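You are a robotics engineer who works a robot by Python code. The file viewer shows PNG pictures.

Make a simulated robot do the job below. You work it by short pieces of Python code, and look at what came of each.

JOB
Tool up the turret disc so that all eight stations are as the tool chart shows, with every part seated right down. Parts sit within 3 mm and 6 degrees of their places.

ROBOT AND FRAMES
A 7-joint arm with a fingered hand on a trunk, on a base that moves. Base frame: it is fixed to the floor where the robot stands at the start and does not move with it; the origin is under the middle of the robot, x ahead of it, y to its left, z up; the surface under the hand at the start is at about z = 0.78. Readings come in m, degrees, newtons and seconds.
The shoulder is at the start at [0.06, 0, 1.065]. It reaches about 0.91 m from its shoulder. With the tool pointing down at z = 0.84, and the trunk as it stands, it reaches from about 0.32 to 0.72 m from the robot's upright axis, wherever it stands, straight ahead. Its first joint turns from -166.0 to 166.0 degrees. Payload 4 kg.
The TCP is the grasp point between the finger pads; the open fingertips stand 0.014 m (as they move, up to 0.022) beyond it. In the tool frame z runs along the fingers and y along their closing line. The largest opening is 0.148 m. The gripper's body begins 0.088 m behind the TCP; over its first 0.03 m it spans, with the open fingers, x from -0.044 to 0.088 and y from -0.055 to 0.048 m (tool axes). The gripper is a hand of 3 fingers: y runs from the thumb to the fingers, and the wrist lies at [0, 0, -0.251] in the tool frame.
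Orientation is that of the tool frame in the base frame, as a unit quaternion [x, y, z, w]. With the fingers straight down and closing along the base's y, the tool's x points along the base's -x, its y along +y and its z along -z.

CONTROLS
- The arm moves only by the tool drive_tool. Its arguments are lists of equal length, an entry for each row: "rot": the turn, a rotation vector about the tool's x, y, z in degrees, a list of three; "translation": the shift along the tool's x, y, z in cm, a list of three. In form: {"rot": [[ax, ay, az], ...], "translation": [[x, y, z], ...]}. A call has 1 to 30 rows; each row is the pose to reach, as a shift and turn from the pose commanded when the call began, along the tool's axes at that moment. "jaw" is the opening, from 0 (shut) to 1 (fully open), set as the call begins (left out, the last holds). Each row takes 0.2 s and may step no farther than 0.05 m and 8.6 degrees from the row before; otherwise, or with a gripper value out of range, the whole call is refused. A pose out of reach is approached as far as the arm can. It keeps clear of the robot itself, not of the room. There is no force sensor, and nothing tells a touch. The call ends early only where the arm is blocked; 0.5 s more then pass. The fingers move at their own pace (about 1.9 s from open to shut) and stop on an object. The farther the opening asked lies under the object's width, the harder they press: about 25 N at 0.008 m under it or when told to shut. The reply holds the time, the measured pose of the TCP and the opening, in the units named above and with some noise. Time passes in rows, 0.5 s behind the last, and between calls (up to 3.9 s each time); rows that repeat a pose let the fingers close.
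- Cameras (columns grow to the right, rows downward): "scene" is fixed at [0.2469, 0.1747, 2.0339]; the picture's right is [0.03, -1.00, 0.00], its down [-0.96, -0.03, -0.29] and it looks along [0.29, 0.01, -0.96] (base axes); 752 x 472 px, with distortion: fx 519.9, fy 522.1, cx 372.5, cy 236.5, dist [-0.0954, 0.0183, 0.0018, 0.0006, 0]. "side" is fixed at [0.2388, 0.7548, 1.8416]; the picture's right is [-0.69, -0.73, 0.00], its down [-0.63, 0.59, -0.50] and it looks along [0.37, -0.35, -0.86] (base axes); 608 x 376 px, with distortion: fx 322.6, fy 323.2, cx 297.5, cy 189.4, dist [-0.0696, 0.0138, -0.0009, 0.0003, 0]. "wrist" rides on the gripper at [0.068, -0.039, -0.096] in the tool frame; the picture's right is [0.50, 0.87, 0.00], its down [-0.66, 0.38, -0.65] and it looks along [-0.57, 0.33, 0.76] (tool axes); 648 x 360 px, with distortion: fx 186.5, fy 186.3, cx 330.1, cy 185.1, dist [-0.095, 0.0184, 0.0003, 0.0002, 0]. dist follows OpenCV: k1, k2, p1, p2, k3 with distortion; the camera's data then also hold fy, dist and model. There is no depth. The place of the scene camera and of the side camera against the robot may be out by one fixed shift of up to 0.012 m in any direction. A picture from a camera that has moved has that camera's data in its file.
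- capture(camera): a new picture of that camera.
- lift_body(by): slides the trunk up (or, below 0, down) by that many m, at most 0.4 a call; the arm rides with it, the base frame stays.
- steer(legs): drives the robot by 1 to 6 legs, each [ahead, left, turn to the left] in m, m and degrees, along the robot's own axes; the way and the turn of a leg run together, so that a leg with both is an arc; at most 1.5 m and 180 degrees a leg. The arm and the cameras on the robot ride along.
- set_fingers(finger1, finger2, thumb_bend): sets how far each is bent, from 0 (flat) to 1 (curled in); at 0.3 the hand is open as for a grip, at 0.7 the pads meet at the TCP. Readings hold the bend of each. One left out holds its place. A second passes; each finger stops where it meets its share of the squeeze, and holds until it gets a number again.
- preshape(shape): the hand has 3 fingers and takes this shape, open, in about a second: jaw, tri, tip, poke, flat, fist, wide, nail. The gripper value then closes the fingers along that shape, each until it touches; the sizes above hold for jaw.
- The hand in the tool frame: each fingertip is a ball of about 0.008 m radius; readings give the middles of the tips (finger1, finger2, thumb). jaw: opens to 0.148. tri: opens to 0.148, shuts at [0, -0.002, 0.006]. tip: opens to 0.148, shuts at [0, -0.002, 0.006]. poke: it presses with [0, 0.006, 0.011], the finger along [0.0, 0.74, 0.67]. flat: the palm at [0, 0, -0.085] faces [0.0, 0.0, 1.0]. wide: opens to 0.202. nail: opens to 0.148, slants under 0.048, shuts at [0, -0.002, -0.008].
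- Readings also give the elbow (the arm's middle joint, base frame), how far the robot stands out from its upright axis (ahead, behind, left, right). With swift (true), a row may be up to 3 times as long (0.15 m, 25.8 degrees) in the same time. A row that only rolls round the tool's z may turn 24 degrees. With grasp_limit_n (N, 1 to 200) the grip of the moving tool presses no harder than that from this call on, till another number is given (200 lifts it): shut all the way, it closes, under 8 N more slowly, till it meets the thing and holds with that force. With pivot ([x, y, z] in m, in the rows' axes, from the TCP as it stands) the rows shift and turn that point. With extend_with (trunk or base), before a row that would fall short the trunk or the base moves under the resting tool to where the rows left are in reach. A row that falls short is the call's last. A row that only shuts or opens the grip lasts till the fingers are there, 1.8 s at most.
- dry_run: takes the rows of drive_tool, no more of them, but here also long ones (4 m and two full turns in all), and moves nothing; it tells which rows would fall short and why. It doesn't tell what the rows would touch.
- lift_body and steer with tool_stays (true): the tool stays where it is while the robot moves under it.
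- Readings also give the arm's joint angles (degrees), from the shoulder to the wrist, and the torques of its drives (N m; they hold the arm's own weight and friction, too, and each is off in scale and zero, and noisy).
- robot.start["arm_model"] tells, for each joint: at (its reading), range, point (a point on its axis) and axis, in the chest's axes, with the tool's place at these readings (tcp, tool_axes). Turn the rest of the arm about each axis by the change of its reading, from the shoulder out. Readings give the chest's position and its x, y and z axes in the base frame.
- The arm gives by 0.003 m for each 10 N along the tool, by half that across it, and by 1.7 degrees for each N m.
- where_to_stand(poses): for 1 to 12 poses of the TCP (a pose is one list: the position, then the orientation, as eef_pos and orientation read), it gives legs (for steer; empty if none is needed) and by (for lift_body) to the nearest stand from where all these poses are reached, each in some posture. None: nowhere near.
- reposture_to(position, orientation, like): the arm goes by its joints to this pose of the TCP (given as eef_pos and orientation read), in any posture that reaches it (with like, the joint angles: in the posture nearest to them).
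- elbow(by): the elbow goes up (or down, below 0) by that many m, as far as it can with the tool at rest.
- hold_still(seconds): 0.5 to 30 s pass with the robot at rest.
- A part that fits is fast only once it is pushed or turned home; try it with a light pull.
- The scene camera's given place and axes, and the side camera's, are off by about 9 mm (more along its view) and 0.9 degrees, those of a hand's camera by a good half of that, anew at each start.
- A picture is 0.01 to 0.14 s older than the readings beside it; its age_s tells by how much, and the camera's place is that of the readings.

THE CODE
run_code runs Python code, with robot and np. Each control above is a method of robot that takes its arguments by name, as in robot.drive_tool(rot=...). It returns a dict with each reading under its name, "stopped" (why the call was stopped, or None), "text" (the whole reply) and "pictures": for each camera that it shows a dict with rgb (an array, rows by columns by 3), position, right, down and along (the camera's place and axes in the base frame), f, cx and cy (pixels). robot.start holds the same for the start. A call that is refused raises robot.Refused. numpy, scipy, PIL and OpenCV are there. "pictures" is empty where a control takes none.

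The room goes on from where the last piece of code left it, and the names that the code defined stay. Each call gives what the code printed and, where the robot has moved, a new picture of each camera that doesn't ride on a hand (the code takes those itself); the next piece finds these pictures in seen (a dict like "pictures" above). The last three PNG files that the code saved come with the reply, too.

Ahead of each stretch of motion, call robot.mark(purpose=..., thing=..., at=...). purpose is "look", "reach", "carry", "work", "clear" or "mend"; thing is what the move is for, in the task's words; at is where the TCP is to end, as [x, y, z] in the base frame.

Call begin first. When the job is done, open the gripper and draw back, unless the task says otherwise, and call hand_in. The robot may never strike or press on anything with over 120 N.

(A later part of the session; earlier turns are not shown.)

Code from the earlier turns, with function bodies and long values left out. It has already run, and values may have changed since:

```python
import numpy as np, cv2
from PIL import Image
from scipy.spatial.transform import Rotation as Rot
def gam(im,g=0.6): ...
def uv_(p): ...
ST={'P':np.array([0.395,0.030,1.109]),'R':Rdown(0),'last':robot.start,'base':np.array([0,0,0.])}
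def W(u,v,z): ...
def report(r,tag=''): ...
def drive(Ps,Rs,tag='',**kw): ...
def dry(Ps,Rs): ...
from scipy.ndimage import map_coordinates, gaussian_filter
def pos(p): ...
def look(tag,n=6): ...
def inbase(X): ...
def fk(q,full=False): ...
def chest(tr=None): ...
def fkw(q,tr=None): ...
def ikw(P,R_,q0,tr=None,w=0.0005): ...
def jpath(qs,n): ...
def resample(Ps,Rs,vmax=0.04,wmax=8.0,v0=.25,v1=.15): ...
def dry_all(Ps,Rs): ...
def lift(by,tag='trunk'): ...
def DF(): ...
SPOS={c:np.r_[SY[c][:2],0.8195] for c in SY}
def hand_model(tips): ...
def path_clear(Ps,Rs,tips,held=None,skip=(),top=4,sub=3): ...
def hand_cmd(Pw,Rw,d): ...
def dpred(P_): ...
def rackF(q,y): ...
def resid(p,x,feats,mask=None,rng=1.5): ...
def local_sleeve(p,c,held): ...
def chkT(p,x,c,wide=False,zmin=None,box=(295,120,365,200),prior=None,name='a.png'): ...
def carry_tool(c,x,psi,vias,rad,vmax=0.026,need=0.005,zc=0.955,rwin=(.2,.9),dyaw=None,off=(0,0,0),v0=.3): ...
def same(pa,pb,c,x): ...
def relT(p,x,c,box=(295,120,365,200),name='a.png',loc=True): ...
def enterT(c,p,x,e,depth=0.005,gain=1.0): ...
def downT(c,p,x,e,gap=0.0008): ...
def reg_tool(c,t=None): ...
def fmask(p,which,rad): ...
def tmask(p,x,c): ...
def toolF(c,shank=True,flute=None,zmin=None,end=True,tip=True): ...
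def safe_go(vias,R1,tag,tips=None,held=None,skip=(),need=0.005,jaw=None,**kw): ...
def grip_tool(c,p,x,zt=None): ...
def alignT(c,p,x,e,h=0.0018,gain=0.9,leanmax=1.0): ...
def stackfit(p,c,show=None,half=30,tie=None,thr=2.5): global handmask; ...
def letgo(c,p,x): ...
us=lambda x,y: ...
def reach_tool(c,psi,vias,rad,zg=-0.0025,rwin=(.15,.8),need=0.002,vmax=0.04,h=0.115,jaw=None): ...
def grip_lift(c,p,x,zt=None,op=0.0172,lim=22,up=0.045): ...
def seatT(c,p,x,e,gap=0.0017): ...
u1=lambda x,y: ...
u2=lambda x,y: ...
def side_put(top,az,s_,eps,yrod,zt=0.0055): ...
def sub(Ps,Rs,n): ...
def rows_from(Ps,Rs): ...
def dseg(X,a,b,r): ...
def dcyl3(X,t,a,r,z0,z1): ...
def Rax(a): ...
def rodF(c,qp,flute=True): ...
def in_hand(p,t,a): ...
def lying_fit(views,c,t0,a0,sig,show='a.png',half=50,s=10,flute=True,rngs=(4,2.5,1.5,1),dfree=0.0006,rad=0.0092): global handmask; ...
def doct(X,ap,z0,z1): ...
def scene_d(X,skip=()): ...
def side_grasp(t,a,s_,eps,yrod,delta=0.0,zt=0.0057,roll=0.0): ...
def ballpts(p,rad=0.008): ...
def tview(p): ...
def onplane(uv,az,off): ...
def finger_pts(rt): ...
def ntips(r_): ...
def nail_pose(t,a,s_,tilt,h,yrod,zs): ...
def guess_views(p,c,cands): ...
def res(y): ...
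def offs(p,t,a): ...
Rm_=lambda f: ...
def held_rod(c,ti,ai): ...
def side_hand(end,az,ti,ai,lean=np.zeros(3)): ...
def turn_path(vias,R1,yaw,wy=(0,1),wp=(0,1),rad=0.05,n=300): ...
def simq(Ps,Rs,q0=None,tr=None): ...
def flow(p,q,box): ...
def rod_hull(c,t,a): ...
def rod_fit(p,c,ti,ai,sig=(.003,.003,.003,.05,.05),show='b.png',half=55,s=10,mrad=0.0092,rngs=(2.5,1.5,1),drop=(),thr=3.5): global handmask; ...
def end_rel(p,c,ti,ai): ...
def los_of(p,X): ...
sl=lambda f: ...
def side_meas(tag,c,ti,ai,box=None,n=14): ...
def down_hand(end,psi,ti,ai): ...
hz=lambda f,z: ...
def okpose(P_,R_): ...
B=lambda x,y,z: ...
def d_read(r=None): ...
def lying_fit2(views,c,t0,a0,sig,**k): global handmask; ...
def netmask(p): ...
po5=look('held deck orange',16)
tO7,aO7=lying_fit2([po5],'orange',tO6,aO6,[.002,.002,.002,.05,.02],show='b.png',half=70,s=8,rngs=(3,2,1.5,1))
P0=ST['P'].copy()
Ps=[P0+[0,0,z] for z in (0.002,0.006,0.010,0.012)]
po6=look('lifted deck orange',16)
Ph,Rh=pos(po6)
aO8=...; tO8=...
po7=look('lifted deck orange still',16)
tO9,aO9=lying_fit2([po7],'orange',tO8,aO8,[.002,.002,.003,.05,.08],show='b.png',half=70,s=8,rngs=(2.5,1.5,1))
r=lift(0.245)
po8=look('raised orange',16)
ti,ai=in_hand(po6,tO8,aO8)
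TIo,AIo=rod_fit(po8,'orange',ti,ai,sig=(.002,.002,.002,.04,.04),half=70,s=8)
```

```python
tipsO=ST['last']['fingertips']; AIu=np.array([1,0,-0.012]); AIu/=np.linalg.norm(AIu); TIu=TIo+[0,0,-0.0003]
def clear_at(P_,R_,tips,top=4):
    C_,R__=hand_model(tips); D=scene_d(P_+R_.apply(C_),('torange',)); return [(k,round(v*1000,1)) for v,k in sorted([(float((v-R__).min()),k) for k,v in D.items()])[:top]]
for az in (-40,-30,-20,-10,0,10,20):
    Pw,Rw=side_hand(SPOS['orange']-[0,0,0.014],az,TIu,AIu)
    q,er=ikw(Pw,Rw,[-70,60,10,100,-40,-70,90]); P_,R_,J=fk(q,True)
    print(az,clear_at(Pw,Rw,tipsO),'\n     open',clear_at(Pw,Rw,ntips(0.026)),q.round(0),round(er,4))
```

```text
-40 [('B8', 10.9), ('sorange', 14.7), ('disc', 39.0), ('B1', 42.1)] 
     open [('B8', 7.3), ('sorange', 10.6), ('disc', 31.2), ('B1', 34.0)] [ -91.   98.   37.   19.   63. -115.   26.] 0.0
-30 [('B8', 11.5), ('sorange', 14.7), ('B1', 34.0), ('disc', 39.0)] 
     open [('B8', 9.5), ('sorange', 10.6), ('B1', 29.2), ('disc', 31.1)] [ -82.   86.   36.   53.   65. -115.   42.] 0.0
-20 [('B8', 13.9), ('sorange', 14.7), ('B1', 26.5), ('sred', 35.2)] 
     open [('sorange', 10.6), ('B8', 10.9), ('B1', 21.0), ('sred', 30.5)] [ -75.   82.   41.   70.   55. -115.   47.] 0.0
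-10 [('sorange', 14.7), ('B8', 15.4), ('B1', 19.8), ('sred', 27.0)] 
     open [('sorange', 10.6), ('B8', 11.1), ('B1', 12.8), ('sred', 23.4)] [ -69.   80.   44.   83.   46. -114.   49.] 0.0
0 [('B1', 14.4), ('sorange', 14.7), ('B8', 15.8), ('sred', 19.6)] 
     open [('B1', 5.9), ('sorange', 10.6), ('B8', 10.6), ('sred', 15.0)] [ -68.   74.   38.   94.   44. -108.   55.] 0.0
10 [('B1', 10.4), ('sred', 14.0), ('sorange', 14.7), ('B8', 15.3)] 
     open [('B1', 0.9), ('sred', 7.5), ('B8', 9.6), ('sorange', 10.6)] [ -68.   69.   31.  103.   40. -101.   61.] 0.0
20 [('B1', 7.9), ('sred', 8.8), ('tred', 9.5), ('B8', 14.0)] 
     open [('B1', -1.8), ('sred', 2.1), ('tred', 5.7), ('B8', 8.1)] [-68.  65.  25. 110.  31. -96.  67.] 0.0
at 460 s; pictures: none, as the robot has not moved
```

```python
AZ8=0
d8=np.r_[0.001,-0.004,-0.001,-0.002,0,-0.015]
Pw,Rw=side_hand(SPOS['orange']+[0,0,0.013],AZ8,TIu,AIu); Pe,Re=hand_cmd(Pw,Rw,d8); za=Re.apply([0,0,1.]); xa=ST['R'].apply([1,0,0])
yaw=(np.degrees(np.arctan2(za[1],za[0])-np.arctan2(xa[1],xa[0]))+180)%360-180; print(yaw)
P0=ST['P'].copy()
for name,vias,wy,wp in (('a',[B(.17,-.37,0.54),B(.25,-.36,1.02),W(.535,-.15,1.04),Pe+[0,0,0.055],Pe],(.12,.92),(.72,.95)),
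                        ('b',[B(.17,-.37,0.54),B(.25,-.36,1.00),W(.56,-.15,1.04),Pe+[0,0,0.055],Pe],(.10,.80),(.66,.95)),
                        ('c',[B(.15,-.38,0.54),B(.22,-.40,1.00),W(.58,-.17,1.05),Pe+[0,0,0.06],Pe],(.15,.95),(.55,.95))):
    Pf,Rf,rest=turn_path(vias,Re,yaw,wy,wp,rad=[0.15,0.15,0.15,0.035],n=400); Ps,Rs=resample(Pf,Rf,vmax=0.021,wmax=5.0)
    print(name,len(Ps),rest.round(1),dry_all(Ps,Rs)[:260]); Q=simq(Ps,Rs); print(np.c_[Q,inbase(np.array(Ps))*100][::10].round(0),Q[-1].round(0)); print(' max step',np.abs(np.diff(Q,axis=0)).max(0).round(1))
    path_clear([a+dpred(a)[:3] for a in Ps],Rs,tipsO,held_rod('orange',TIo,AIo),skip=('torange',),top=6,sub=1)
    globals()['path_'+name]=(Pf,Rf)
```

```text
128.92045856772563
a 88 [ 0.  91.9  0. ] would fall short: row 25, 26, 27, 28, 29, 30 (row 25: the arm would meet the robot's body; short by 0.042 m and 15.0 degrees; another posture of the arm reaches the last pose; with extend_with the robot looks for a place from which the rows are in reach)
[[ 108.  116.    7.  128.    7.  -62.   79.    9.   -1.   52.]
 [  95.   93.   16.  115.   32.  -30.   69.   14.  -21.   53.]
 [  66.   68.   -6.  108.   45.    9.   66.   18.  -35.   65.]
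 [  47.   39.  -23.  116.   27.   32.   69.   22.  -36.   85.]
 [  27.    9.  -26.  126.    5.   49.   79.   26.  -26.  101.]
 [   8.   -8.   -5.  139.   -0.   52.   99.   30.   -6.  103.]
 [ -11.    1.   17.  128.    1.   53.  117.   33.   15.  104.]
 [-143.   25.  -80.  135.  -32.   15.  172.   31.   34.  103.]
 [-152.  101.  -83.  115.   21.   10.  172.   25.   52.  103.]] [-147.  117.  -90.   97.   34.   25.  172.]
 max step [100.9   8.9  99.8   5.   11.3   6.5  12.8]
  clear mm [('sorange', np.float64(14.5), 'row 87', 'part'), ('B8', np.float64(25.2), 'row 87', 'part'), ('tred', np.float64(27.5), 'row 85', 'hand'), ('sred', np.float64(33.6), 'row 87', 'hand'), ('B1', np.float64(37.3), 'row 87', 'hand'), ('hub', np.float64(48.8), 'row 87', 'part')]
b 86 [ 0.  91.9  0. ] would fall short: row 26, 27, 28, 29, 30 (row 26: the arm would meet the robot's body; short by 0.04 m and 10.0 degrees; another posture of the arm reaches the last pose; with extend_with the robot looks for a place from which the rows are in reach)
[[108. 116.   7. 128.   7. -62.  79.   9.  -1.  52.]
 [ 94.  93.  15. 116.  31. -30.  68.  14. -21.  53.]
 [ 66.  69.  -5. 108.  41.   9.  64.  19. -35.  65.]
 [ 49.  39. -20. 116.  24.  31.  62.  22. -36.  85.]
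 [ 30.   9. -21. 128.   3.  47.  68.  27. -25. 100.]
 [ 10.  -5.  -0. 138.  -0.  50.  85.  31.  -5. 102.]
 [ -9.  -5.  21. 136.  -2.  36. 105.  35.  16. 103.]
 [ 34. -52.  96. 143. -21. -13. 172.  32.  36. 103.]
 [ 40. -76. 119. 106. 109. -33.  68.  24.  56. 102.]] [ 44. -81. 124.  97. 114. -38.  66.]
 max step [25.1 10.7 25.8  4.8 59.  11.  61.3]
  clear mm [('sorange', np.float64(14.5), 'row 85', 'part'), ('B8', np.float64(25.2), 'row 85', 'part'), ('tred', np.float64(27.5), 'row 83', 'hand'), ('sred', np.float64(33.6), 'row 85', 'hand'), ('B1', np.float64(37.3), 'row 85', 'hand'), ('hub', np.float64(48.8), 'row 85', 'part')]
c 89 [ 0.  91.9  0. ] would fall short: row 22, 23, 24, 25, 26, 27, 28, 29, 30 (row 22: the arm would meet the robot's body; short by 0.02 m and 4.0 degrees; another posture of the arm reaches the last pose; with extend_with the robot looks for a place from which the rows are in re
[[108. 116.   6. 128.   7. -62.  79.   9.  -1.  52.]
 [ 96.  93.  14. 116.  30. -29.  70.  12. -21.  53.]
 [ 70.  70.  -6. 105.  42.  10.  70.  16. -37.  64.]
 [ 54.  42. -22. 112.  27.  33.  73.  20. -39.  84.]
 [ 34.  12. -25. 123.   7.  48.  81.  25. -29. 100.]
 [ 14.  -8.  -6. 140.  -2.  46. 103.  31.  -9. 102.]
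 [  9. -15.  39. 147. -20.  25. 147.  36.  11. 104.]
 [ 36. -56.  95. 142. -12.  -1. 172.  35.  31. 104.]
 [ 31. -84.  98. 119.   8.   5. 172.  27.  50. 103.]] [ 36. -84. 103. 105.   7.  11. 172.]
 max step [ 7.1  5.5 10.4  4.1  5.   4.4  7.3]
  clear mm [('sorange', np.float64(14.5), 'row 88', 'part'), ('B8', np.float64(25.2), 'row 88', 'part'), ('tred', np.float64(27.6), 'row 88', 'hand'), ('sred', np.float64(33.6), 'row 88', 'hand'), ('B1', np.float64(37.3), 'row 88', 'hand'), ('hub', np.float64(48.8), 'row 88', 'part')]
at 460 s; pictures: scene, side
```

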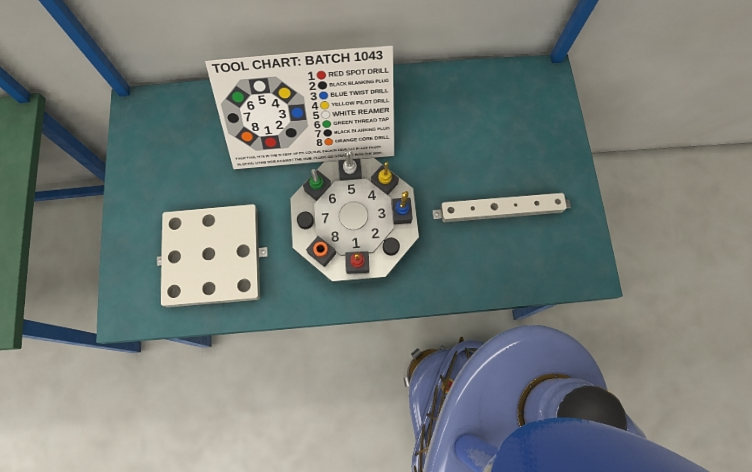

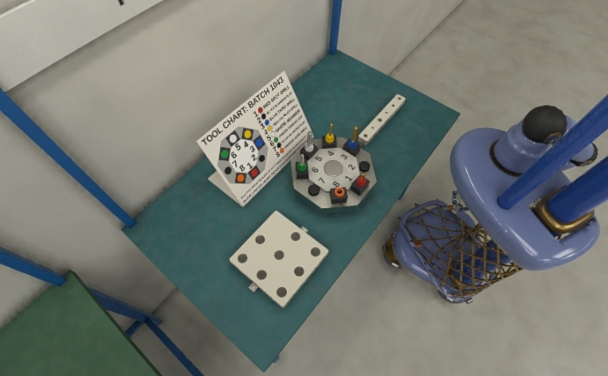

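```python
hb=inbase(Pe)[0]; print(hb)
cands={'d':([B(.16,-.40,0.54),B(.26,-.43,0.99),B(.55,-.10,1.04),B(.44,.36,1.05),Pe+[0,0,0.07],Pe],(.12,.92),(.80,.975)),
       'e':([B(.16,-.40,0.54),B(.26,-.43,0.99),B(.55,-.10,1.04),B(.42,.38,1.05),Pe+[0,0,0.08],Pe],(.12,.97),(.84,.985)),
       'f':([B(.16,-.40,0.54),B(.26,-.43,0.99),B(.56,-.10,1.04),B(.48,.36,1.07),Pe+[0,0,0.08],Pe],(.20,.98),(.76,.975))}
for name,(vias,wy,wp) in cands.items():
    Pf,Rf,rest=turn_path(vias,Re,yaw,wy,wp,rad=[0.15,0.16,0.2,0.12,0.04],n=500); Ps,Rs=resample(Pf,Rf,vmax=0.022,wmax=5.0)
    ii=np.unique(np.r_[np.linspace(0,len(Ps)-30,16),np.linspace(len(Ps)-28,len(Ps)-1,14)].round().astype(int))
    print(name,len(Ps),dry([Ps[i] for i in ii],[Rs[i] for i in ii]).split('\n')[0][:260]); Q=simq(Ps,Rs); print(np.c_[Q,inbase(np.array(Ps))*100][np.r_[0:len(Ps)-30:12,len(Ps)-30:len(Ps):5]].round(0),Q[-1].round(0)); print(' max step',np.abs(np.diff(Q,axis=0)).max(0).round(1))
    path_clear([a+dpred(a)[:3] for a in Ps],Rs,tipsO,held_rod('orange',TIo,AIo),skip=('torange',),top=6,sub=1)
    globals()['path_'+name]=(Pf,Rf)
```

```text
[0.2303 0.5773 0.9694]
d 97 would fall short: row 24, 25, 26, 27, 28, 29, 30 (row 24: the arm would meet the robot's body; short by 0.031 m and 11.0 degrees; another posture of the arm reaches the last pose; with extend_with the robot looks for a place from which the rows are in reach)
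[[ 108.  116.    7.  128.    7.  -62.   79.    9.   -1.   52.]
 [  89.   89.   12.  109.   37.  -18.   67.   14.  -26.   53.]
 [  59.   61.  -16.  102.   37.   25.   74.   20.  -41.   72.]
 [  40.   32.  -26.  103.   17.   51.   78.   29.  -39.   96.]
 [  14.   24.  -17.  101.    8.   60.   92.   45.  -20.  102.]
 [ -10.   23.   -5.   97.    3.   63.  104.   51.    5.  104.]
 [ -24.   24.    2.   94.    0.   64.  111.   48.   20.  105.]
 [ -34.   29.    6.   86.   -2.   67.  117.   45.   31.  105.]
 [ -51.   22.    4.  100.  -17.   44.  137.   40.   39.  105.]
 [-107.   26.  -44.  114.  -39.   20.  172.   35.   45.  105.]
 [-141.   67.  -76.  117.   -6.    3.  172.   30.   51.  104.]
 [-147.  109.  -89.  101.   26.   20.  172.   23.   57.  101.]] [-147.  117.  -90.   97.   34.   25.  172.]
 max step [24.   8.8 25.6  4.4  9.3  7.8 10.8]
  clear mm [('sorange', np.float64(14.5), 'row 96', 'part'), ('B8', np.float64(25.2), 'row 96', 'part'), ('tred', np.float64(27.6), 'row 96', 'hand'), ('sred', np.float64(33.6), 'row 96', 'hand'), ('B1', np.float64(37.3), 'row 96', 'hand'), ('hub', np.float64(48.8), 'row 96', 'part')]
e 100 would fall short: row 24, 25, 26, 27, 28, 29, 30 (row 24: the arm would meet the robot's body; short by 0.016 m and 8.0 degrees; another posture of the arm reaches the last pose; with extend_with the robot looks for a place from which the rows are in reach)
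[[ 108.  116.    7.  128.    7.  -62.   79.    9.   -1.   52.]
 [  90.   89.   12.  109.   37.  -19.   67.   14.  -26.   53.]
 [  59.   62.  -16.  102.   38.   24.   74.   20.  -41.   71.]
 [  40.   33.  -27.  103.   18.   51.   81.   28.  -39.   95.]
 [  14.   24.  -19.  101.    9.   59.   96.   45.  -21.  102.]
 [ -10.   22.   -7.   99.    4.   62.  109.   50.    4.  104.]
 [ -30.   25.    3.   93.    0.   65.  120.   45.   25.  105.]
 [ -40.   30.    6.   84.   -2.   68.  126.   42.   35.  105.]
 [ -56.   27.    5.   91.  -14.   54.  141.   36.   44.  105.]
 [ -93.   26.  -23.  104.  -37.   34.  172.   32.   49.  105.]
 [-138.   60.  -72.  109.  -10.   15.  172.   27.   53.  105.]
 [-147.  104.  -87.  101.   23.   19.  172.   23.   58.  101.]] [-147.  117.  -90.   97.   34.   25.  172.]
 max step [18.4 10.7 19.4  3.2  8.4  5.8  8.7]
  clear mm [('sorange', np.float64(14.5), 'row 99', 'part'), ('B8', np.float64(25.2), 'row 99', 'part'), ('tred', np.float64(27.6), 'row 99', 'hand'), ('sred', np.float64(33.6), 'row 99', 'hand'), ('B1', np.float64(37.3), 'row 99', 'hand'), ('hub', np.float64(48.8), 'row 99', 'part')]
f 97 every row is in reach
[[ 108.  116.    7.  128.    7.  -62.   79.    9.   -1.   52.]
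 [  90.   89.   12.  109.   37.  -19.   67.   14.  -26.   53.]
 [  58.   62.  -17.  102.   41.   25.   81.   20.  -41.   72.]
 [  37.   33.  -30.  103.   21.   52.   90.   29.  -39.   95.]
 [  11.   25.  -22.  100.   12.   60.  105.   46.  -21.  102.]
 [ -12.   25.  -11.   92.    7.   65.  115.   53.    4.  105.]
 [ -25.   27.   -5.   87.    4.   68.  121.   51.   19.  106.]
 [ -36.   29.   -2.   83.   -1.   66.  126.   49.   29.  106.]
 [ -58.   23.   -5.   97.  -21.   45.  149.   43.   39.  106.]
 [-115.   34.  -56.  110.  -29.   23.  172.   37.   45.  106.]
 [-141.   73.  -79.  111.   -0.   12.  172.   30.   52.  106.]
 [-147.  109.  -89.  100.   27.   21.  172.   23.   58.  101.]] [-147.  117.  -90.   97.   34.   25.  172.]
 max step [20.6  7.9 21.7  3.3  7.8  6.5  8.9]
  clear mm [('sorange', np.float64(14.5), 'row 96', 'part'), ('B8', np.float64(25.2), 'row 96', 'part'), ('tred', np.float64(27.6), 'row 96', 'hand'), ('sred', np.float64(33.6), 'row 96', 'hand'), ('B1', np.float64(37.3), 'row 96', 'hand'), ('tblue', np.float64(47.7), 'row 81', 'part')]
at 460 s; pictures: scene, side
```

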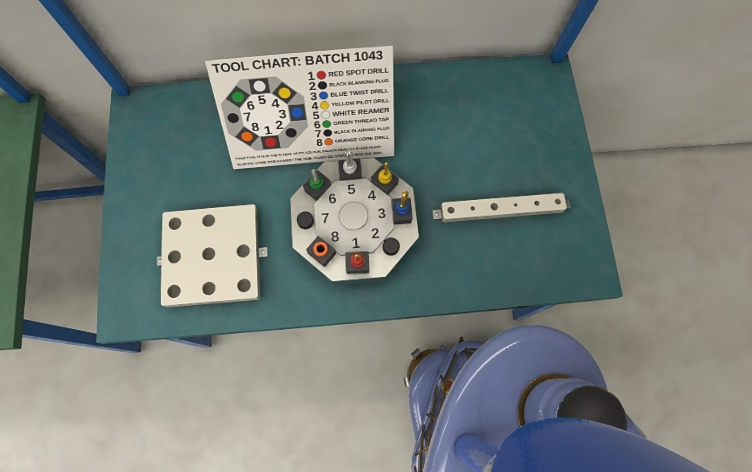

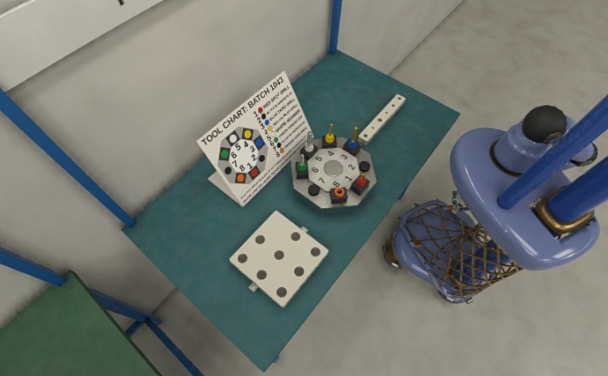

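```python
q0=np.array(ST['last']['joint angles'])
Pab=Pe+[0,0,0.05]
qe,_=ikw(Pab,Re,[-68,70,36,96,42,-106,56]); print(qe.round(0))
qs=[q0,[96,100,5,120,5,-62,82],[76,72,4,115,4,-68,86],[48,42,3,117,2,-69,89],[5,36,5,117,3,-64,88],[-38,45,16,108,18,-74,76],qe]
for q in qs:
    P_,R_=fkw(q); print(np.round(inbase(P_)[0],2),'uv',np.round(uv_(P_)[:2],2),'r %.2f'%np.hypot(*inbase(P_)[0][:2]),'z dir',np.round(R_.apply([0,0,1]),2),'x',np.round(R_.apply([1,0,0]),2))
def jdense(qs,Pend,Rend,n=400):
    Ps,Rs,Q=jpath(qs,n); P0,R0=fkw(qs[0]); dP0=ST['P']-P0; dR0=(ST['R']*R0.inv()).as_rotvec(); dP1=Pend-Ps[-1]; dR1=(Rend*Rs[-1].inv()).as_rotvec(); f=np.arange(1,n+1)/n
    return [p+dP0*(1-a)+dP1*a for p,a in zip(Ps,f)],[Rot.from_rotvec(dR0*(1-a)+dR1*a)*r for r,a in zip(Rs,f)]
Pf,Rf=jdense(qs,Pab,Re)
Pf+= [Pab+(Pe-Pab)*f for f in np.linspace(.05,1,20)]; Rf+=[Re]*20
Ps,Rs=resample(Pf,Rf,vmax=0.022,wmax=5.0)
print(len(Ps),dry_all(Ps,Rs)[:260]); Q=simq(Ps,Rs); print(np.c_[Q,inbase(np.array(Ps))*100][::9].round(0),Q[-1].round(0)); print(' max step',np.abs(np.diff(Q,axis=0)).max(0).round(1))
path_clear([a+dpred(a)[:3] for a in Ps],Rs,tipsO,held_rod('orange',TIo,AIo),skip=('torange',),top=9,sub=1); print(list(scene_d(np.zeros((1,3))).keys()))
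```

```text
[ -66.   63.   41.  100.   48. -106.   51.]
[ 0.09 -0.    0.52] uv [ 0.2  -0.25] r 0.09 z dir [ 0.02  0.03 -1.  ] x [-0.53 -0.85 -0.04]
[ 0.06 -0.24  0.53] uv [ 0.07 -0.45] r 0.25 z dir [-0.16 -0.34 -0.93] x [-0.34 -0.87  0.37]
[ 0.21 -0.53  0.75] uv [ 0.09 -0.78] r 0.57 z dir [-0.08 -0.87 -0.49] x [-0.04 -0.49  0.87]
[ 0.51 -0.47  1.06] uv [ 0.38 -0.86] r 0.70 z dir [ 0.41 -0.91 -0.  ] x [-0.03 -0.01  1.  ]
[ 0.72 -0.02  1.11] uv [ 0.76 -0.54] r 0.72 z dir [ 0.93 -0.38  0.02] x [-0.03 -0.03  1.  ]
[0.56 0.47 1.11] uv [ 0.82 -0.03] r 0.73 z dir [0.97 0.2  0.13] x [-0.1  -0.12  0.99]
[0.23 0.58 1.02] uv [0.58 0.21] r 0.62 z dir [ 0.99  0.14 -0.01] x [ 0.01 -0.    1.  ]
121 every row is in reach
[[ 108.  117.    6.  127.    6.  -63.   79.    9.   -1.   52.]
 [ 104.  104.    7.  121.    5.  -62.   75.    6.  -20.   52.]
 [  99.   91.   12.  117.    3.  -64.   71.   10.  -38.   59.]
 [  94.   79.   18.  115.    1.  -68.   69.   18.  -50.   71.]
 [  88.   66.   25.  115.   -1.  -68.   66.   31.  -55.   85.]
 [  83.   55.   34.  116.   -3.  -68.   65.   43.  -53.  100.]
 [  73.   50.   42.  117.   -3.  -68.   63.   57.  -42.  108.]
 [  60.   50.   48.  116.   -2.  -66.   59.   67.  -25.  110.]
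 [  46.   51.   52.  116.   -1.  -64.   55.   72.   -6.  111.]
 [  30.   55.   56.  115.   -1.  -66.   50.   71.   13.  111.]
 [  12.   60.   58.  112.   -0.  -72.   46.   66.   32.  111.]
 [  -9.   66.   60.  107.    1.  -81.   42.   55.   48.  111.]
 [ -31.   74.   62.  104.    6.  -96.   36.   38.   59.  108.]
 [ -57.   76.   55.   99.   31. -115.   41.   23.   58.  100.]] [ -59.   80.   53.   97.   30. -115.   43.]
 max step [4.8 3.2 4.7 1.  8.8 3.4 4.4]
  clear mm [('sorange', np.float64(14.5), 'row 120', 'part'), ('B8', np.float64(25.2), 'row 120', 'part'), ('tred', np.float64(27.6), 'row 120', 'hand'), ('sred', np.float64(33.6), 'row 120', 'hand'), ('B1', np.float64(37.3), 'row 120', 'hand'), ('tblue', np.float64(47.4), 'row 103', 'hand'), ('hub', np.float64(48.8), 'row 120', 'part'), ('twhite', np.float64(53.5), 'row 107', 'part'), ('disc', np.float64(59.3), 'row 120', 'part')]
['table', 'tray', 'wall', 'rack', 'post', 'postL', 'chart', 'disc', 'hub', 'B1', 'B3', 'B4', 'B5', 'B6', 'B8', 'P2', 'P7', 'sorange', 'swhite', 'syellow', 'sblue', 'sred', 'sgreen', 'twhite', 'tred', 'tyellow', 'tblue', 'tgreen']
at 460 s; pictures: scene, side
```

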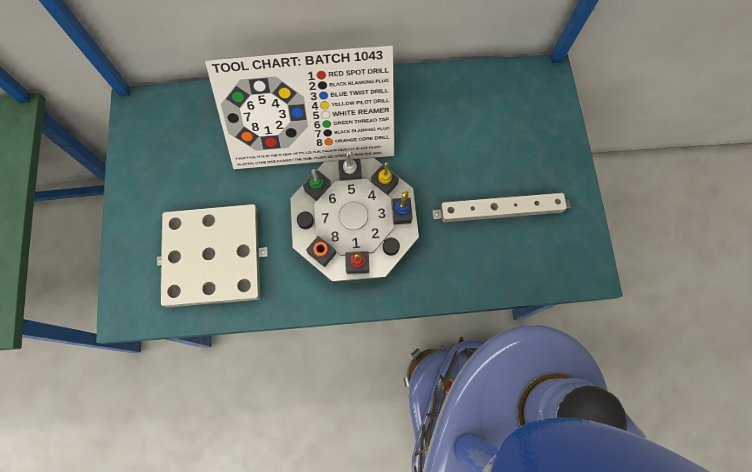

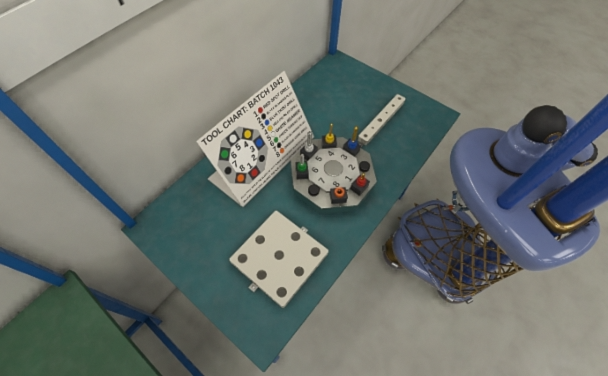

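```python
AZ8=4
Pw,Rw=side_hand(SPOS['orange']+[0,0,0.013],AZ8,TIu,AIu); Pe,Re=hand_cmd(Pw,Rw,d8); Pab=Pe+[0,0,0.045]
qe,_=ikw(Pab,Re,[-68,66,36,98,42,-102,56])
qs=[q0,[94,101,5,121,5,-56,82],[70,68,3,123,4,-54,86],[38,31,2,127,2,-46,89],[-2,23,3,126,3,-45,88],[-41,37,16,116,20,-66,76],qe]
for q in qs:
    P_,R_=fkw(q); print(np.round(inbase(P_)[0],2),'uv',np.round(uv_(P_)[:2],2),'r %.2f'%np.hypot(*inbase(P_)[0][:2]),'z dir',np.round(R_.apply([0,0,1]),2))
Pf,Rf=jdense(qs,Pab,Re)
Pf+= [Pab+(Pe-Pab)*f for f in np.linspace(.05,1,20)]; Rf+=[Re]*20
Pf=list(np.vstack([gaussian_filter(np.array(Pf)[:,k],4,mode='nearest') for k in range(3)]).T); Pf[-1]=Pe
Ps,Rs=resample(Pf,Rf,vmax=0.022,wmax=5.0)
print(len(Ps),dry_all(Ps,Rs)[:260]); Q=simq(Ps,Rs); print(np.c_[Q,inbase(np.array(Ps))*100][::9].round(0),Q[-1].round(0)); print(' max step',np.abs(np.diff(Q,axis=0)).max(0).round(1))
path_clear([a+dpred(a)[:3] for a in Ps],Rs,tipsO,held_rod('orange',TIo,AIo),skip=('torange',),top=9,sub=1)
best={}
for i,q in enumerate(Q):
    P_,R_,J=fk(q,True); c,Rc_=chest(); J=c+Rc_.apply(J); X=np.vstack([np.linspace(J[2],J[3],5),np.linspace(J[3],J[5],10)])
    for k,v in scene_d(X,('torange',)).items():
        if k not in best or v.min()<best[k][0]: best[k]=(round(float(v.min()),3),i)
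print(sorted(best.items(),key=lambda a:a[1])[:5])
```

```text
[ 0.09 -0.    0.52] uv [ 0.2  -0.25] r 0.09 z dir [ 0.02  0.03 -1.  ]
[ 0.08 -0.2   0.52] uv [ 0.11 -0.42] r 0.21 z dir [-0.08 -0.22 -0.97]
[ 0.24 -0.44  0.71] uv [ 0.14 -0.71] r 0.50 z dir [ 0.01 -0.68 -0.73]
[ 0.53 -0.35  1.01] uv [ 0.45 -0.76] r 0.64 z dir [ 0.52 -0.77 -0.37]
[0.66 0.04 1.1 ] uv [ 0.74 -0.46] r 0.67 z dir [ 0.93 -0.26 -0.24]
[0.5  0.48 1.11] uv [0.78 0.  ] r 0.70 z dir [ 0.96  0.29 -0.01]
[0.23 0.58 1.01] uv [0.58 0.21] r 0.62 z dir [ 0.98  0.21 -0.01]
107 every row is in reach
[[ 108.  116.    6.  127.    6.  -61.   79.    9.   -1.   52.]
 [ 101.  101.    9.  121.    6.  -56.   72.    8.  -20.   52.]
 [  94.   84.   14.  122.    7.  -56.   66.   15.  -36.   61.]
 [  87.   68.   22.  123.    8.  -55.   62.   27.  -45.   74.]
 [  81.   52.   32.  125.   10.  -52.   60.   40.  -45.   89.]
 [  74.   41.   42.  127.   12.  -49.   59.   53.  -36.  101.]
 [  62.   37.   50.  126.   13.  -48.   56.   63.  -20.  106.]
 [  48.   37.   57.  126.   14.  -49.   53.   67.   -1.  110.]
 [  31.   42.   60.  124.   15.  -53.   49.   65.   18.  111.]
 [   9.   50.   61.  120.   12.  -64.   45.   58.   37.  111.]
 [ -15.   60.   60.  114.   11.  -80.   43.   46.   52.  110.]
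 [ -43.   72.   60.  107.   17. -104.   38.   29.   59.  105.]] [ -54.   82.   57.  100.   21. -115.   38.]
 max step [3.2 2.  1.2 1.5 2.4 3.6 1. ]
  clear mm [('sorange', np.float64(14.5), 'row 106', 'part'), ('tred', np.float64(25.2), 'row 106', 'hand'), ('B8', np.float64(25.2), 'row 106', 'part'), ('sred', np.float64(32.0), 'row 106', 'hand'), ('B1', np.float64(36.5), 'row 106', 'hand'), ('hub', np.float64(48.9), 'row 106', 'part'), ('disc', np.float64(59.3), 'row 106', 'part'), ('tblue', np.float64(61.7), 'row 91', 'hand'), ('twhite', np.float64(65.8), 'row 93', 'part')]
[('tred', (0.16, 95)), ('tblue', (0.174, 89)), ('sred', (0.193, 96)), ('B1', (0.199, 96)), ('table', (0.212, 106))]
at 460 s; pictures: scene, side
```

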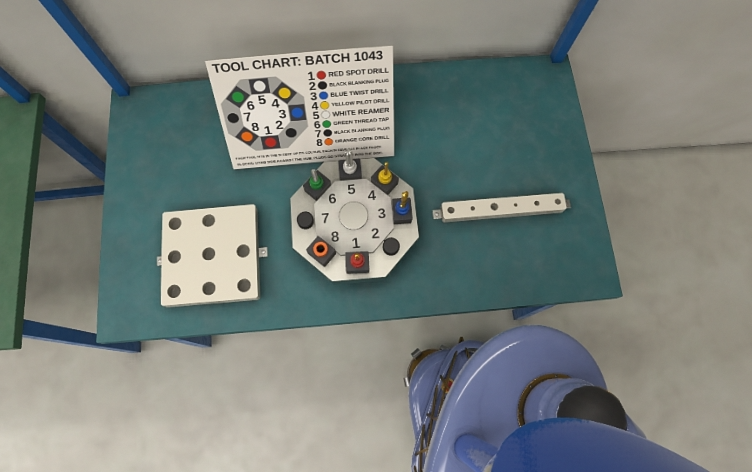

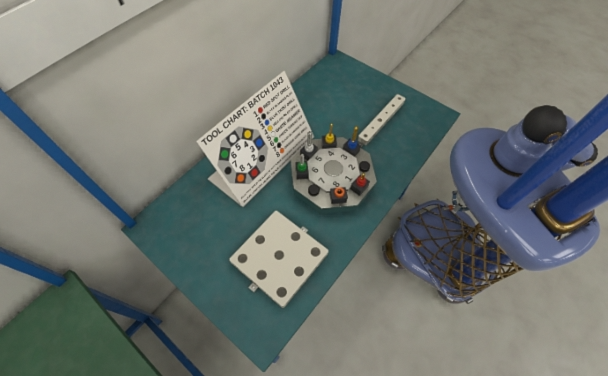

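```python
A_=np.array([ST['P']]+Pf); RR=[ST['R']]+Rf
cost=np.maximum(np.linalg.norm(np.diff(A_,axis=0),axis=1)/0.022,np.array([np.degrees((b*a.inv()).magnitude()) for a,b in zip(RR[:-1],RR[1:])])/5.0); cs=np.cumsum(cost)
cuts=[0]+[int(np.searchsorted(cs,cs[-1]*f))+1 for f in (.255,.51,.765)]+[len(Pf)]; print(cuts,cs[-1])
def seg(i,tag,v1=.3):
    a,b=cuts[i],cuts[i+1]
    for vm in (0.022,0.0225,0.023,0.024):
        Ps,Rs=resample(Pf[a:b],Rf[a:b],vmax=vm,wmax=5.0,v0=.3,v1=v1)
        if len(Ps)<=30: break
    t=dry_all(Ps,Rs); print(len(Ps),vm,t[:200]); assert t.startswith('every')
    r=drive(Ps,Rs,tag); print('  ',r['fingertips'],r['elbow'])
    assert r['stopped'] is None and r['fingertips'][2][1]<-0.0185,'grip changed'
    p=look(tag,8); print('  collar',flow(po8,p,(287,198,312,218))); return p
pq1=seg(0,'carry orange 1')
Image.fromarray(cv2.resize(gam(pq1['rgb'],0.7),None,fx=2,fy=2,interpolation=cv2.INTER_CUBIC)).save('a.png')
```

```text
[0, 100, 190, 273, 420] 104.22412811161573
29 0.022 every row is in reach
carry orange 1 t 466.6 pos [ 0.2423 -0.6986  0.7362] err mm [-12.5   1.1   3.2] deg [-0.01 -0.13 -0.91] open 0.011 stopped None
   q [88.1, 68.3, 20.7, 123.9, 6.6, -55.4, 64.0] tq [0.48, -15.92, 2.51, -0.58, -0.52, -1.0, 0.1] trunk [-0.56, 0.03]
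   [[0.0069, 0.0051, -0.0096], [-0.0048, 0.0062, -0.009], [-0.0001, -0.0211, -0.0076]] [0.1181, -0.5299, 1.2209]
  collar (array([ 0.95, -1.33]), 0.698)
at 467 s; pictures: scene, side, a.png
```

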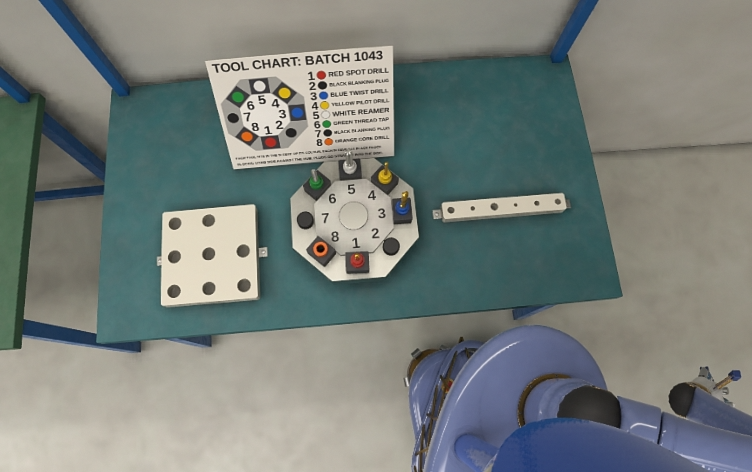

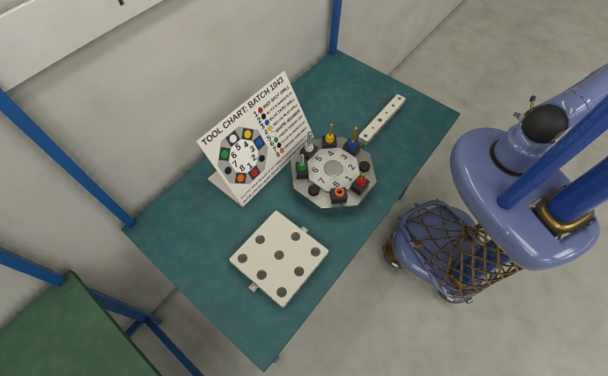

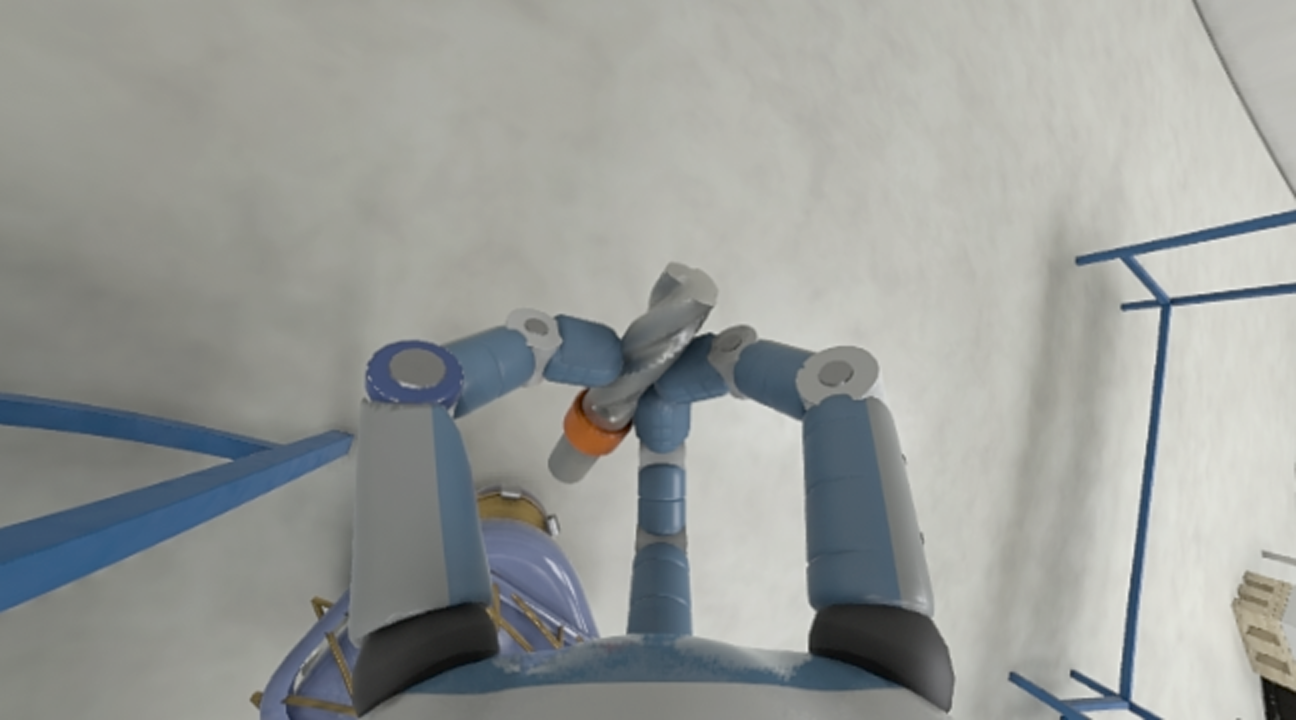

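```python
t_,a_=rod_fit(pq1,'orange',TIo,AIo,sig=(.002,.002,.002,.04,.04),half=70,s=6,show=None)
assert np.linalg.norm(t_-TIo)<0.002
pq2=seg(1,'carry orange 2')
t_,a_=rod_fit(pq2,'orange',TIo,AIo,sig=(.002,.002,.002,.04,.04),half=70,s=6)
Image.fromarray(cv2.resize(gam(pq2['rgb'],0.7),None,fx=2,fy=2,interpolation=cv2.INTER_CUBIC)).save('a.png')
```

```text
y [-0.14  0.05 -0.03 -2.86 -5.32] 
 sd [0.26 0.12 0.31 2.81 6.03] med 0.13
  {(0, 'ct_n'): (6, -0.3), (0, 'cb_n'): (13, 0.3), (0, 'ct_f'): (4, -0.01), (0, 'cs0'): (5, -0.18), (0, 'cs1'): (5, 0.13), (0, 't0'): (9, 0.01), (0, 't1'): (9, 0.01), (0, 'end'): (12, -0.03), (0, 'f0'): (3, -0.03), (0, 'f1'): (5, 0.18), (0, 'tip'): (8, 0.32)}
 in hand [-24.87  -7.75  -3.53] [ 0.9995 -0.0031 -0.0304] end [-66.05  -7.62  -2.27]
29 0.022 every row is in reach
carry orange 2 t 472.8 pos [ 0.6553 -0.6027  1.0613] err mm [-9.  -4.6  1.2] deg [-0.06  0.2  -1.03] open 0.011 stopped None
   q [62.6, 35.8, 47.7, 127.4, 12.2, -48.5, 58.6] tq [0.78, -13.25, 3.34, -4.38, -0.64, -1.14, 0.1] trunk [-0.56, 0.03]
   [[0.0066, 0.0059, -0.0095], [-0.0048, 0.0062, -0.009], [-0.0003, -0.0202, -0.0094]] [0.2643, -0.4216, 1.3824]
  collar (array([ 2.21, -2.93]), 0.564)
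 y [-0.33  0.36 -0.08 -5.04 14.6 ] 
 sd [0.24 0.11 0.26 2.73 5.54] med 0.15
  {(0, 'ct_n'): (9, -0.26), (0, 'cb_n'): (14, 0.2), (0, 'ct_f'): (3, -0.16), (0, 'cs0'): (5, -0.24), (0, 'cs1'): (5, 0.18), (0, 't0'): (9, 0.08), (0, 't1'): (9, -0.05), (0, 'end'): (12, -0.07), (0, 'f0'): (3, -0.24), (0, 'f1'): (6, 0.17), (0, 'tip'): (7, 0.08)}
 in hand [-25.06  -7.44  -3.58] [ 0.9999 -0.0053 -0.0105] end [-66.25  -7.22  -3.15]
at 473 s; pictures: scene, side, b.png, a.png
```

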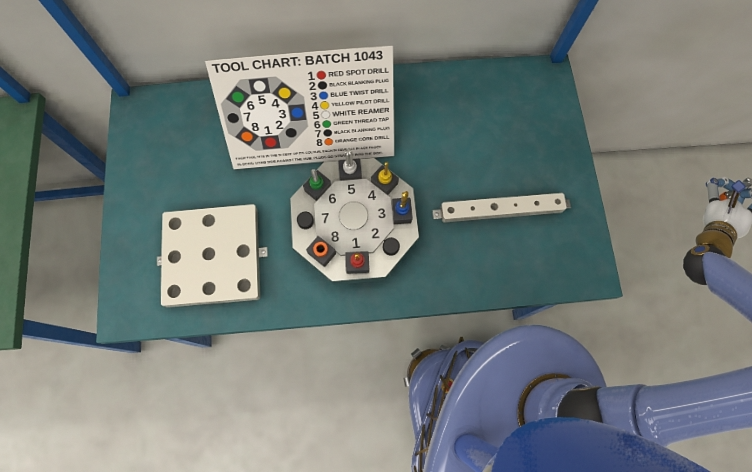

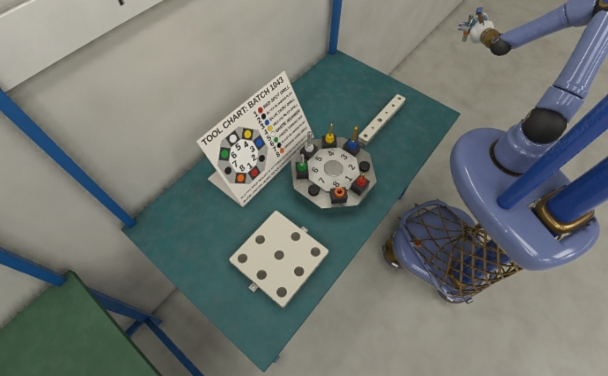

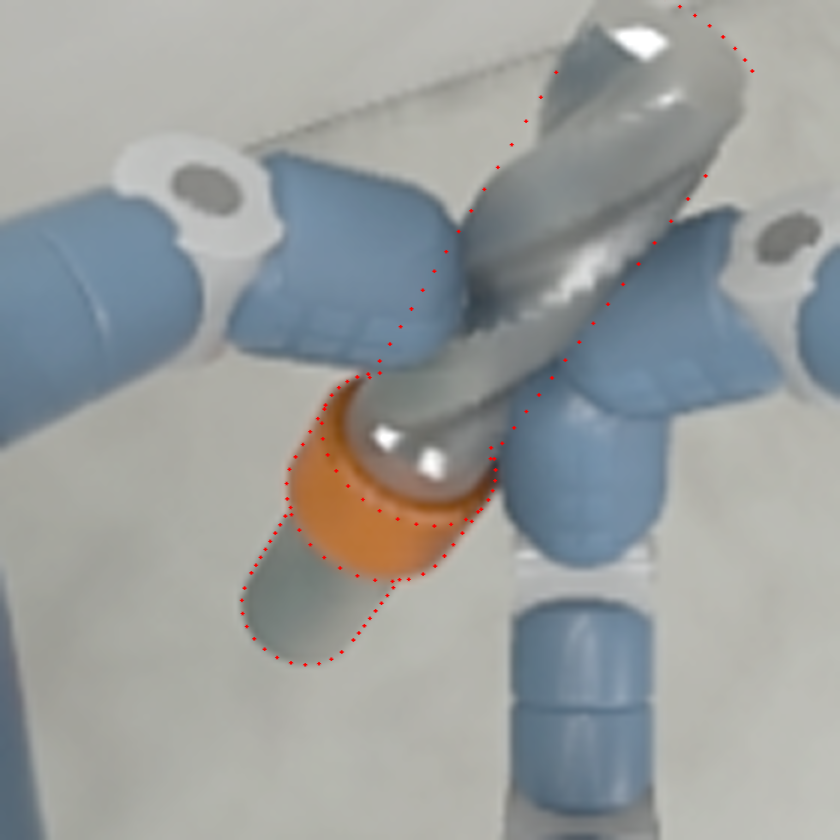

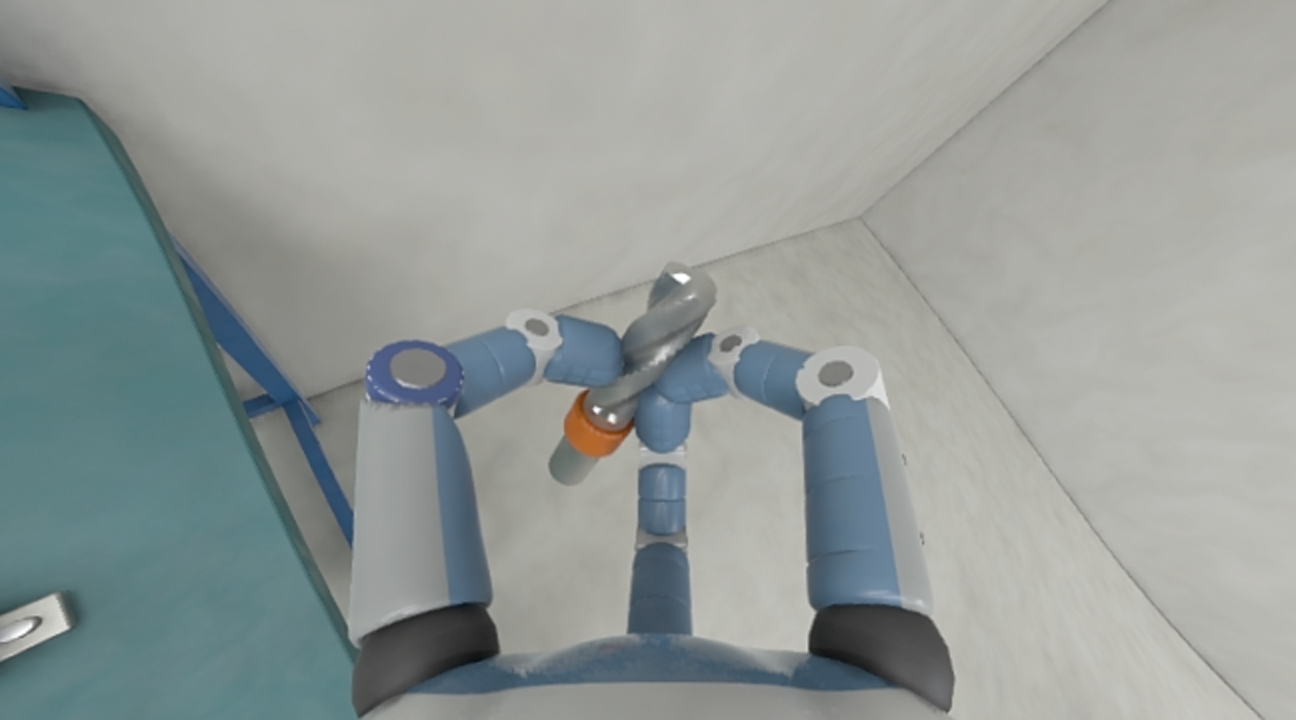

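```python
pq3=seg(2,'carry orange 3')
t_,a_=rod_fit(pq3,'orange',t_,a_,sig=(.002,.002,.002,.04,.04),half=70,s=6)
Ps,Rs=resample(Pf[cuts[3]:],Rf[cuts[3]:],vmax=0.022,wmax=5.0,v0=.3,v1=.15); Q=simq(Ps,Rs); print(len(Ps),dry_all(Ps,Rs),Q[::5].round(0),Q[-1].round(0))
Image.fromarray(cv2.resize(gam(pq3['rgb'],0.7),None,fx=2,fy=2,interpolation=cv2.INTER_CUBIC)).save('a.png')
```

```text
29 0.022 every row is in reach
carry orange 3 t 479.1 pos [ 0.82   -0.063   1.1094] err mm [-1.9 -5.3 -1.2] deg [-0.23 -0.14 -0.84] open 0.0107 stopped None
   q [11.8, 47.5, 59.4, 121.1, 13.3, -62.7, 47.2] tq [0.67, -13.73, 5.3, -3.73, -1.04, -1.02, 0.11] trunk [-0.56, 0.03]
   [[0.0063, 0.0059, -0.0076], [-0.0048, 0.0062, -0.009], [-0.0003, -0.0202, -0.0094]] [0.444, -0.3167, 1.3383]
  collar (array([ 0.97, -3.53]), 0.635)
 y [-0.33  0.37  0.02 -1.19 17.27] 
 sd [0.24 0.11 0.25 2.76 5.59] med 0.15
  {(0, 'ct_n'): (9, -0.2), (0, 'cb_n'): (14, 0.19), (0, 'ct_f'): (3, 0.22), (0, 'cs0'): (5, -0.1), (0, 'cs1'): (5, 0.11), (0, 't0'): (9, 0.07), (0, 't1'): (8, -0.07), (0, 'end'): (12, -0.04), (0, 'f0'): (2, 0.24), (0, 'f1'): (5, 0.3), (0, 'tip'): (7, 0.05)}
 in hand [-25.39  -7.06  -3.56] [ 1.     -0.0065  0.0068] end [-66.58  -6.8   -3.84]
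28 every row is in reach [[  10.   48.   59.  120.   13.  -63.   47.]
 [  -1.   53.   59.  118.   12.  -70.   45.]
 [ -15.   59.   59.  114.   12.  -79.   44.]
 [ -29.   64.   59.  111.   13.  -90.   42.]
 [ -44.   72.   59.  107.   19. -104.   39.]
 [ -54.   80.   57.  102.   23. -115.   38.]] [ -54.   82.   56.  100.   22. -115.   39.]
at 479 s; pictures: scene, side, b.png, a.png
```

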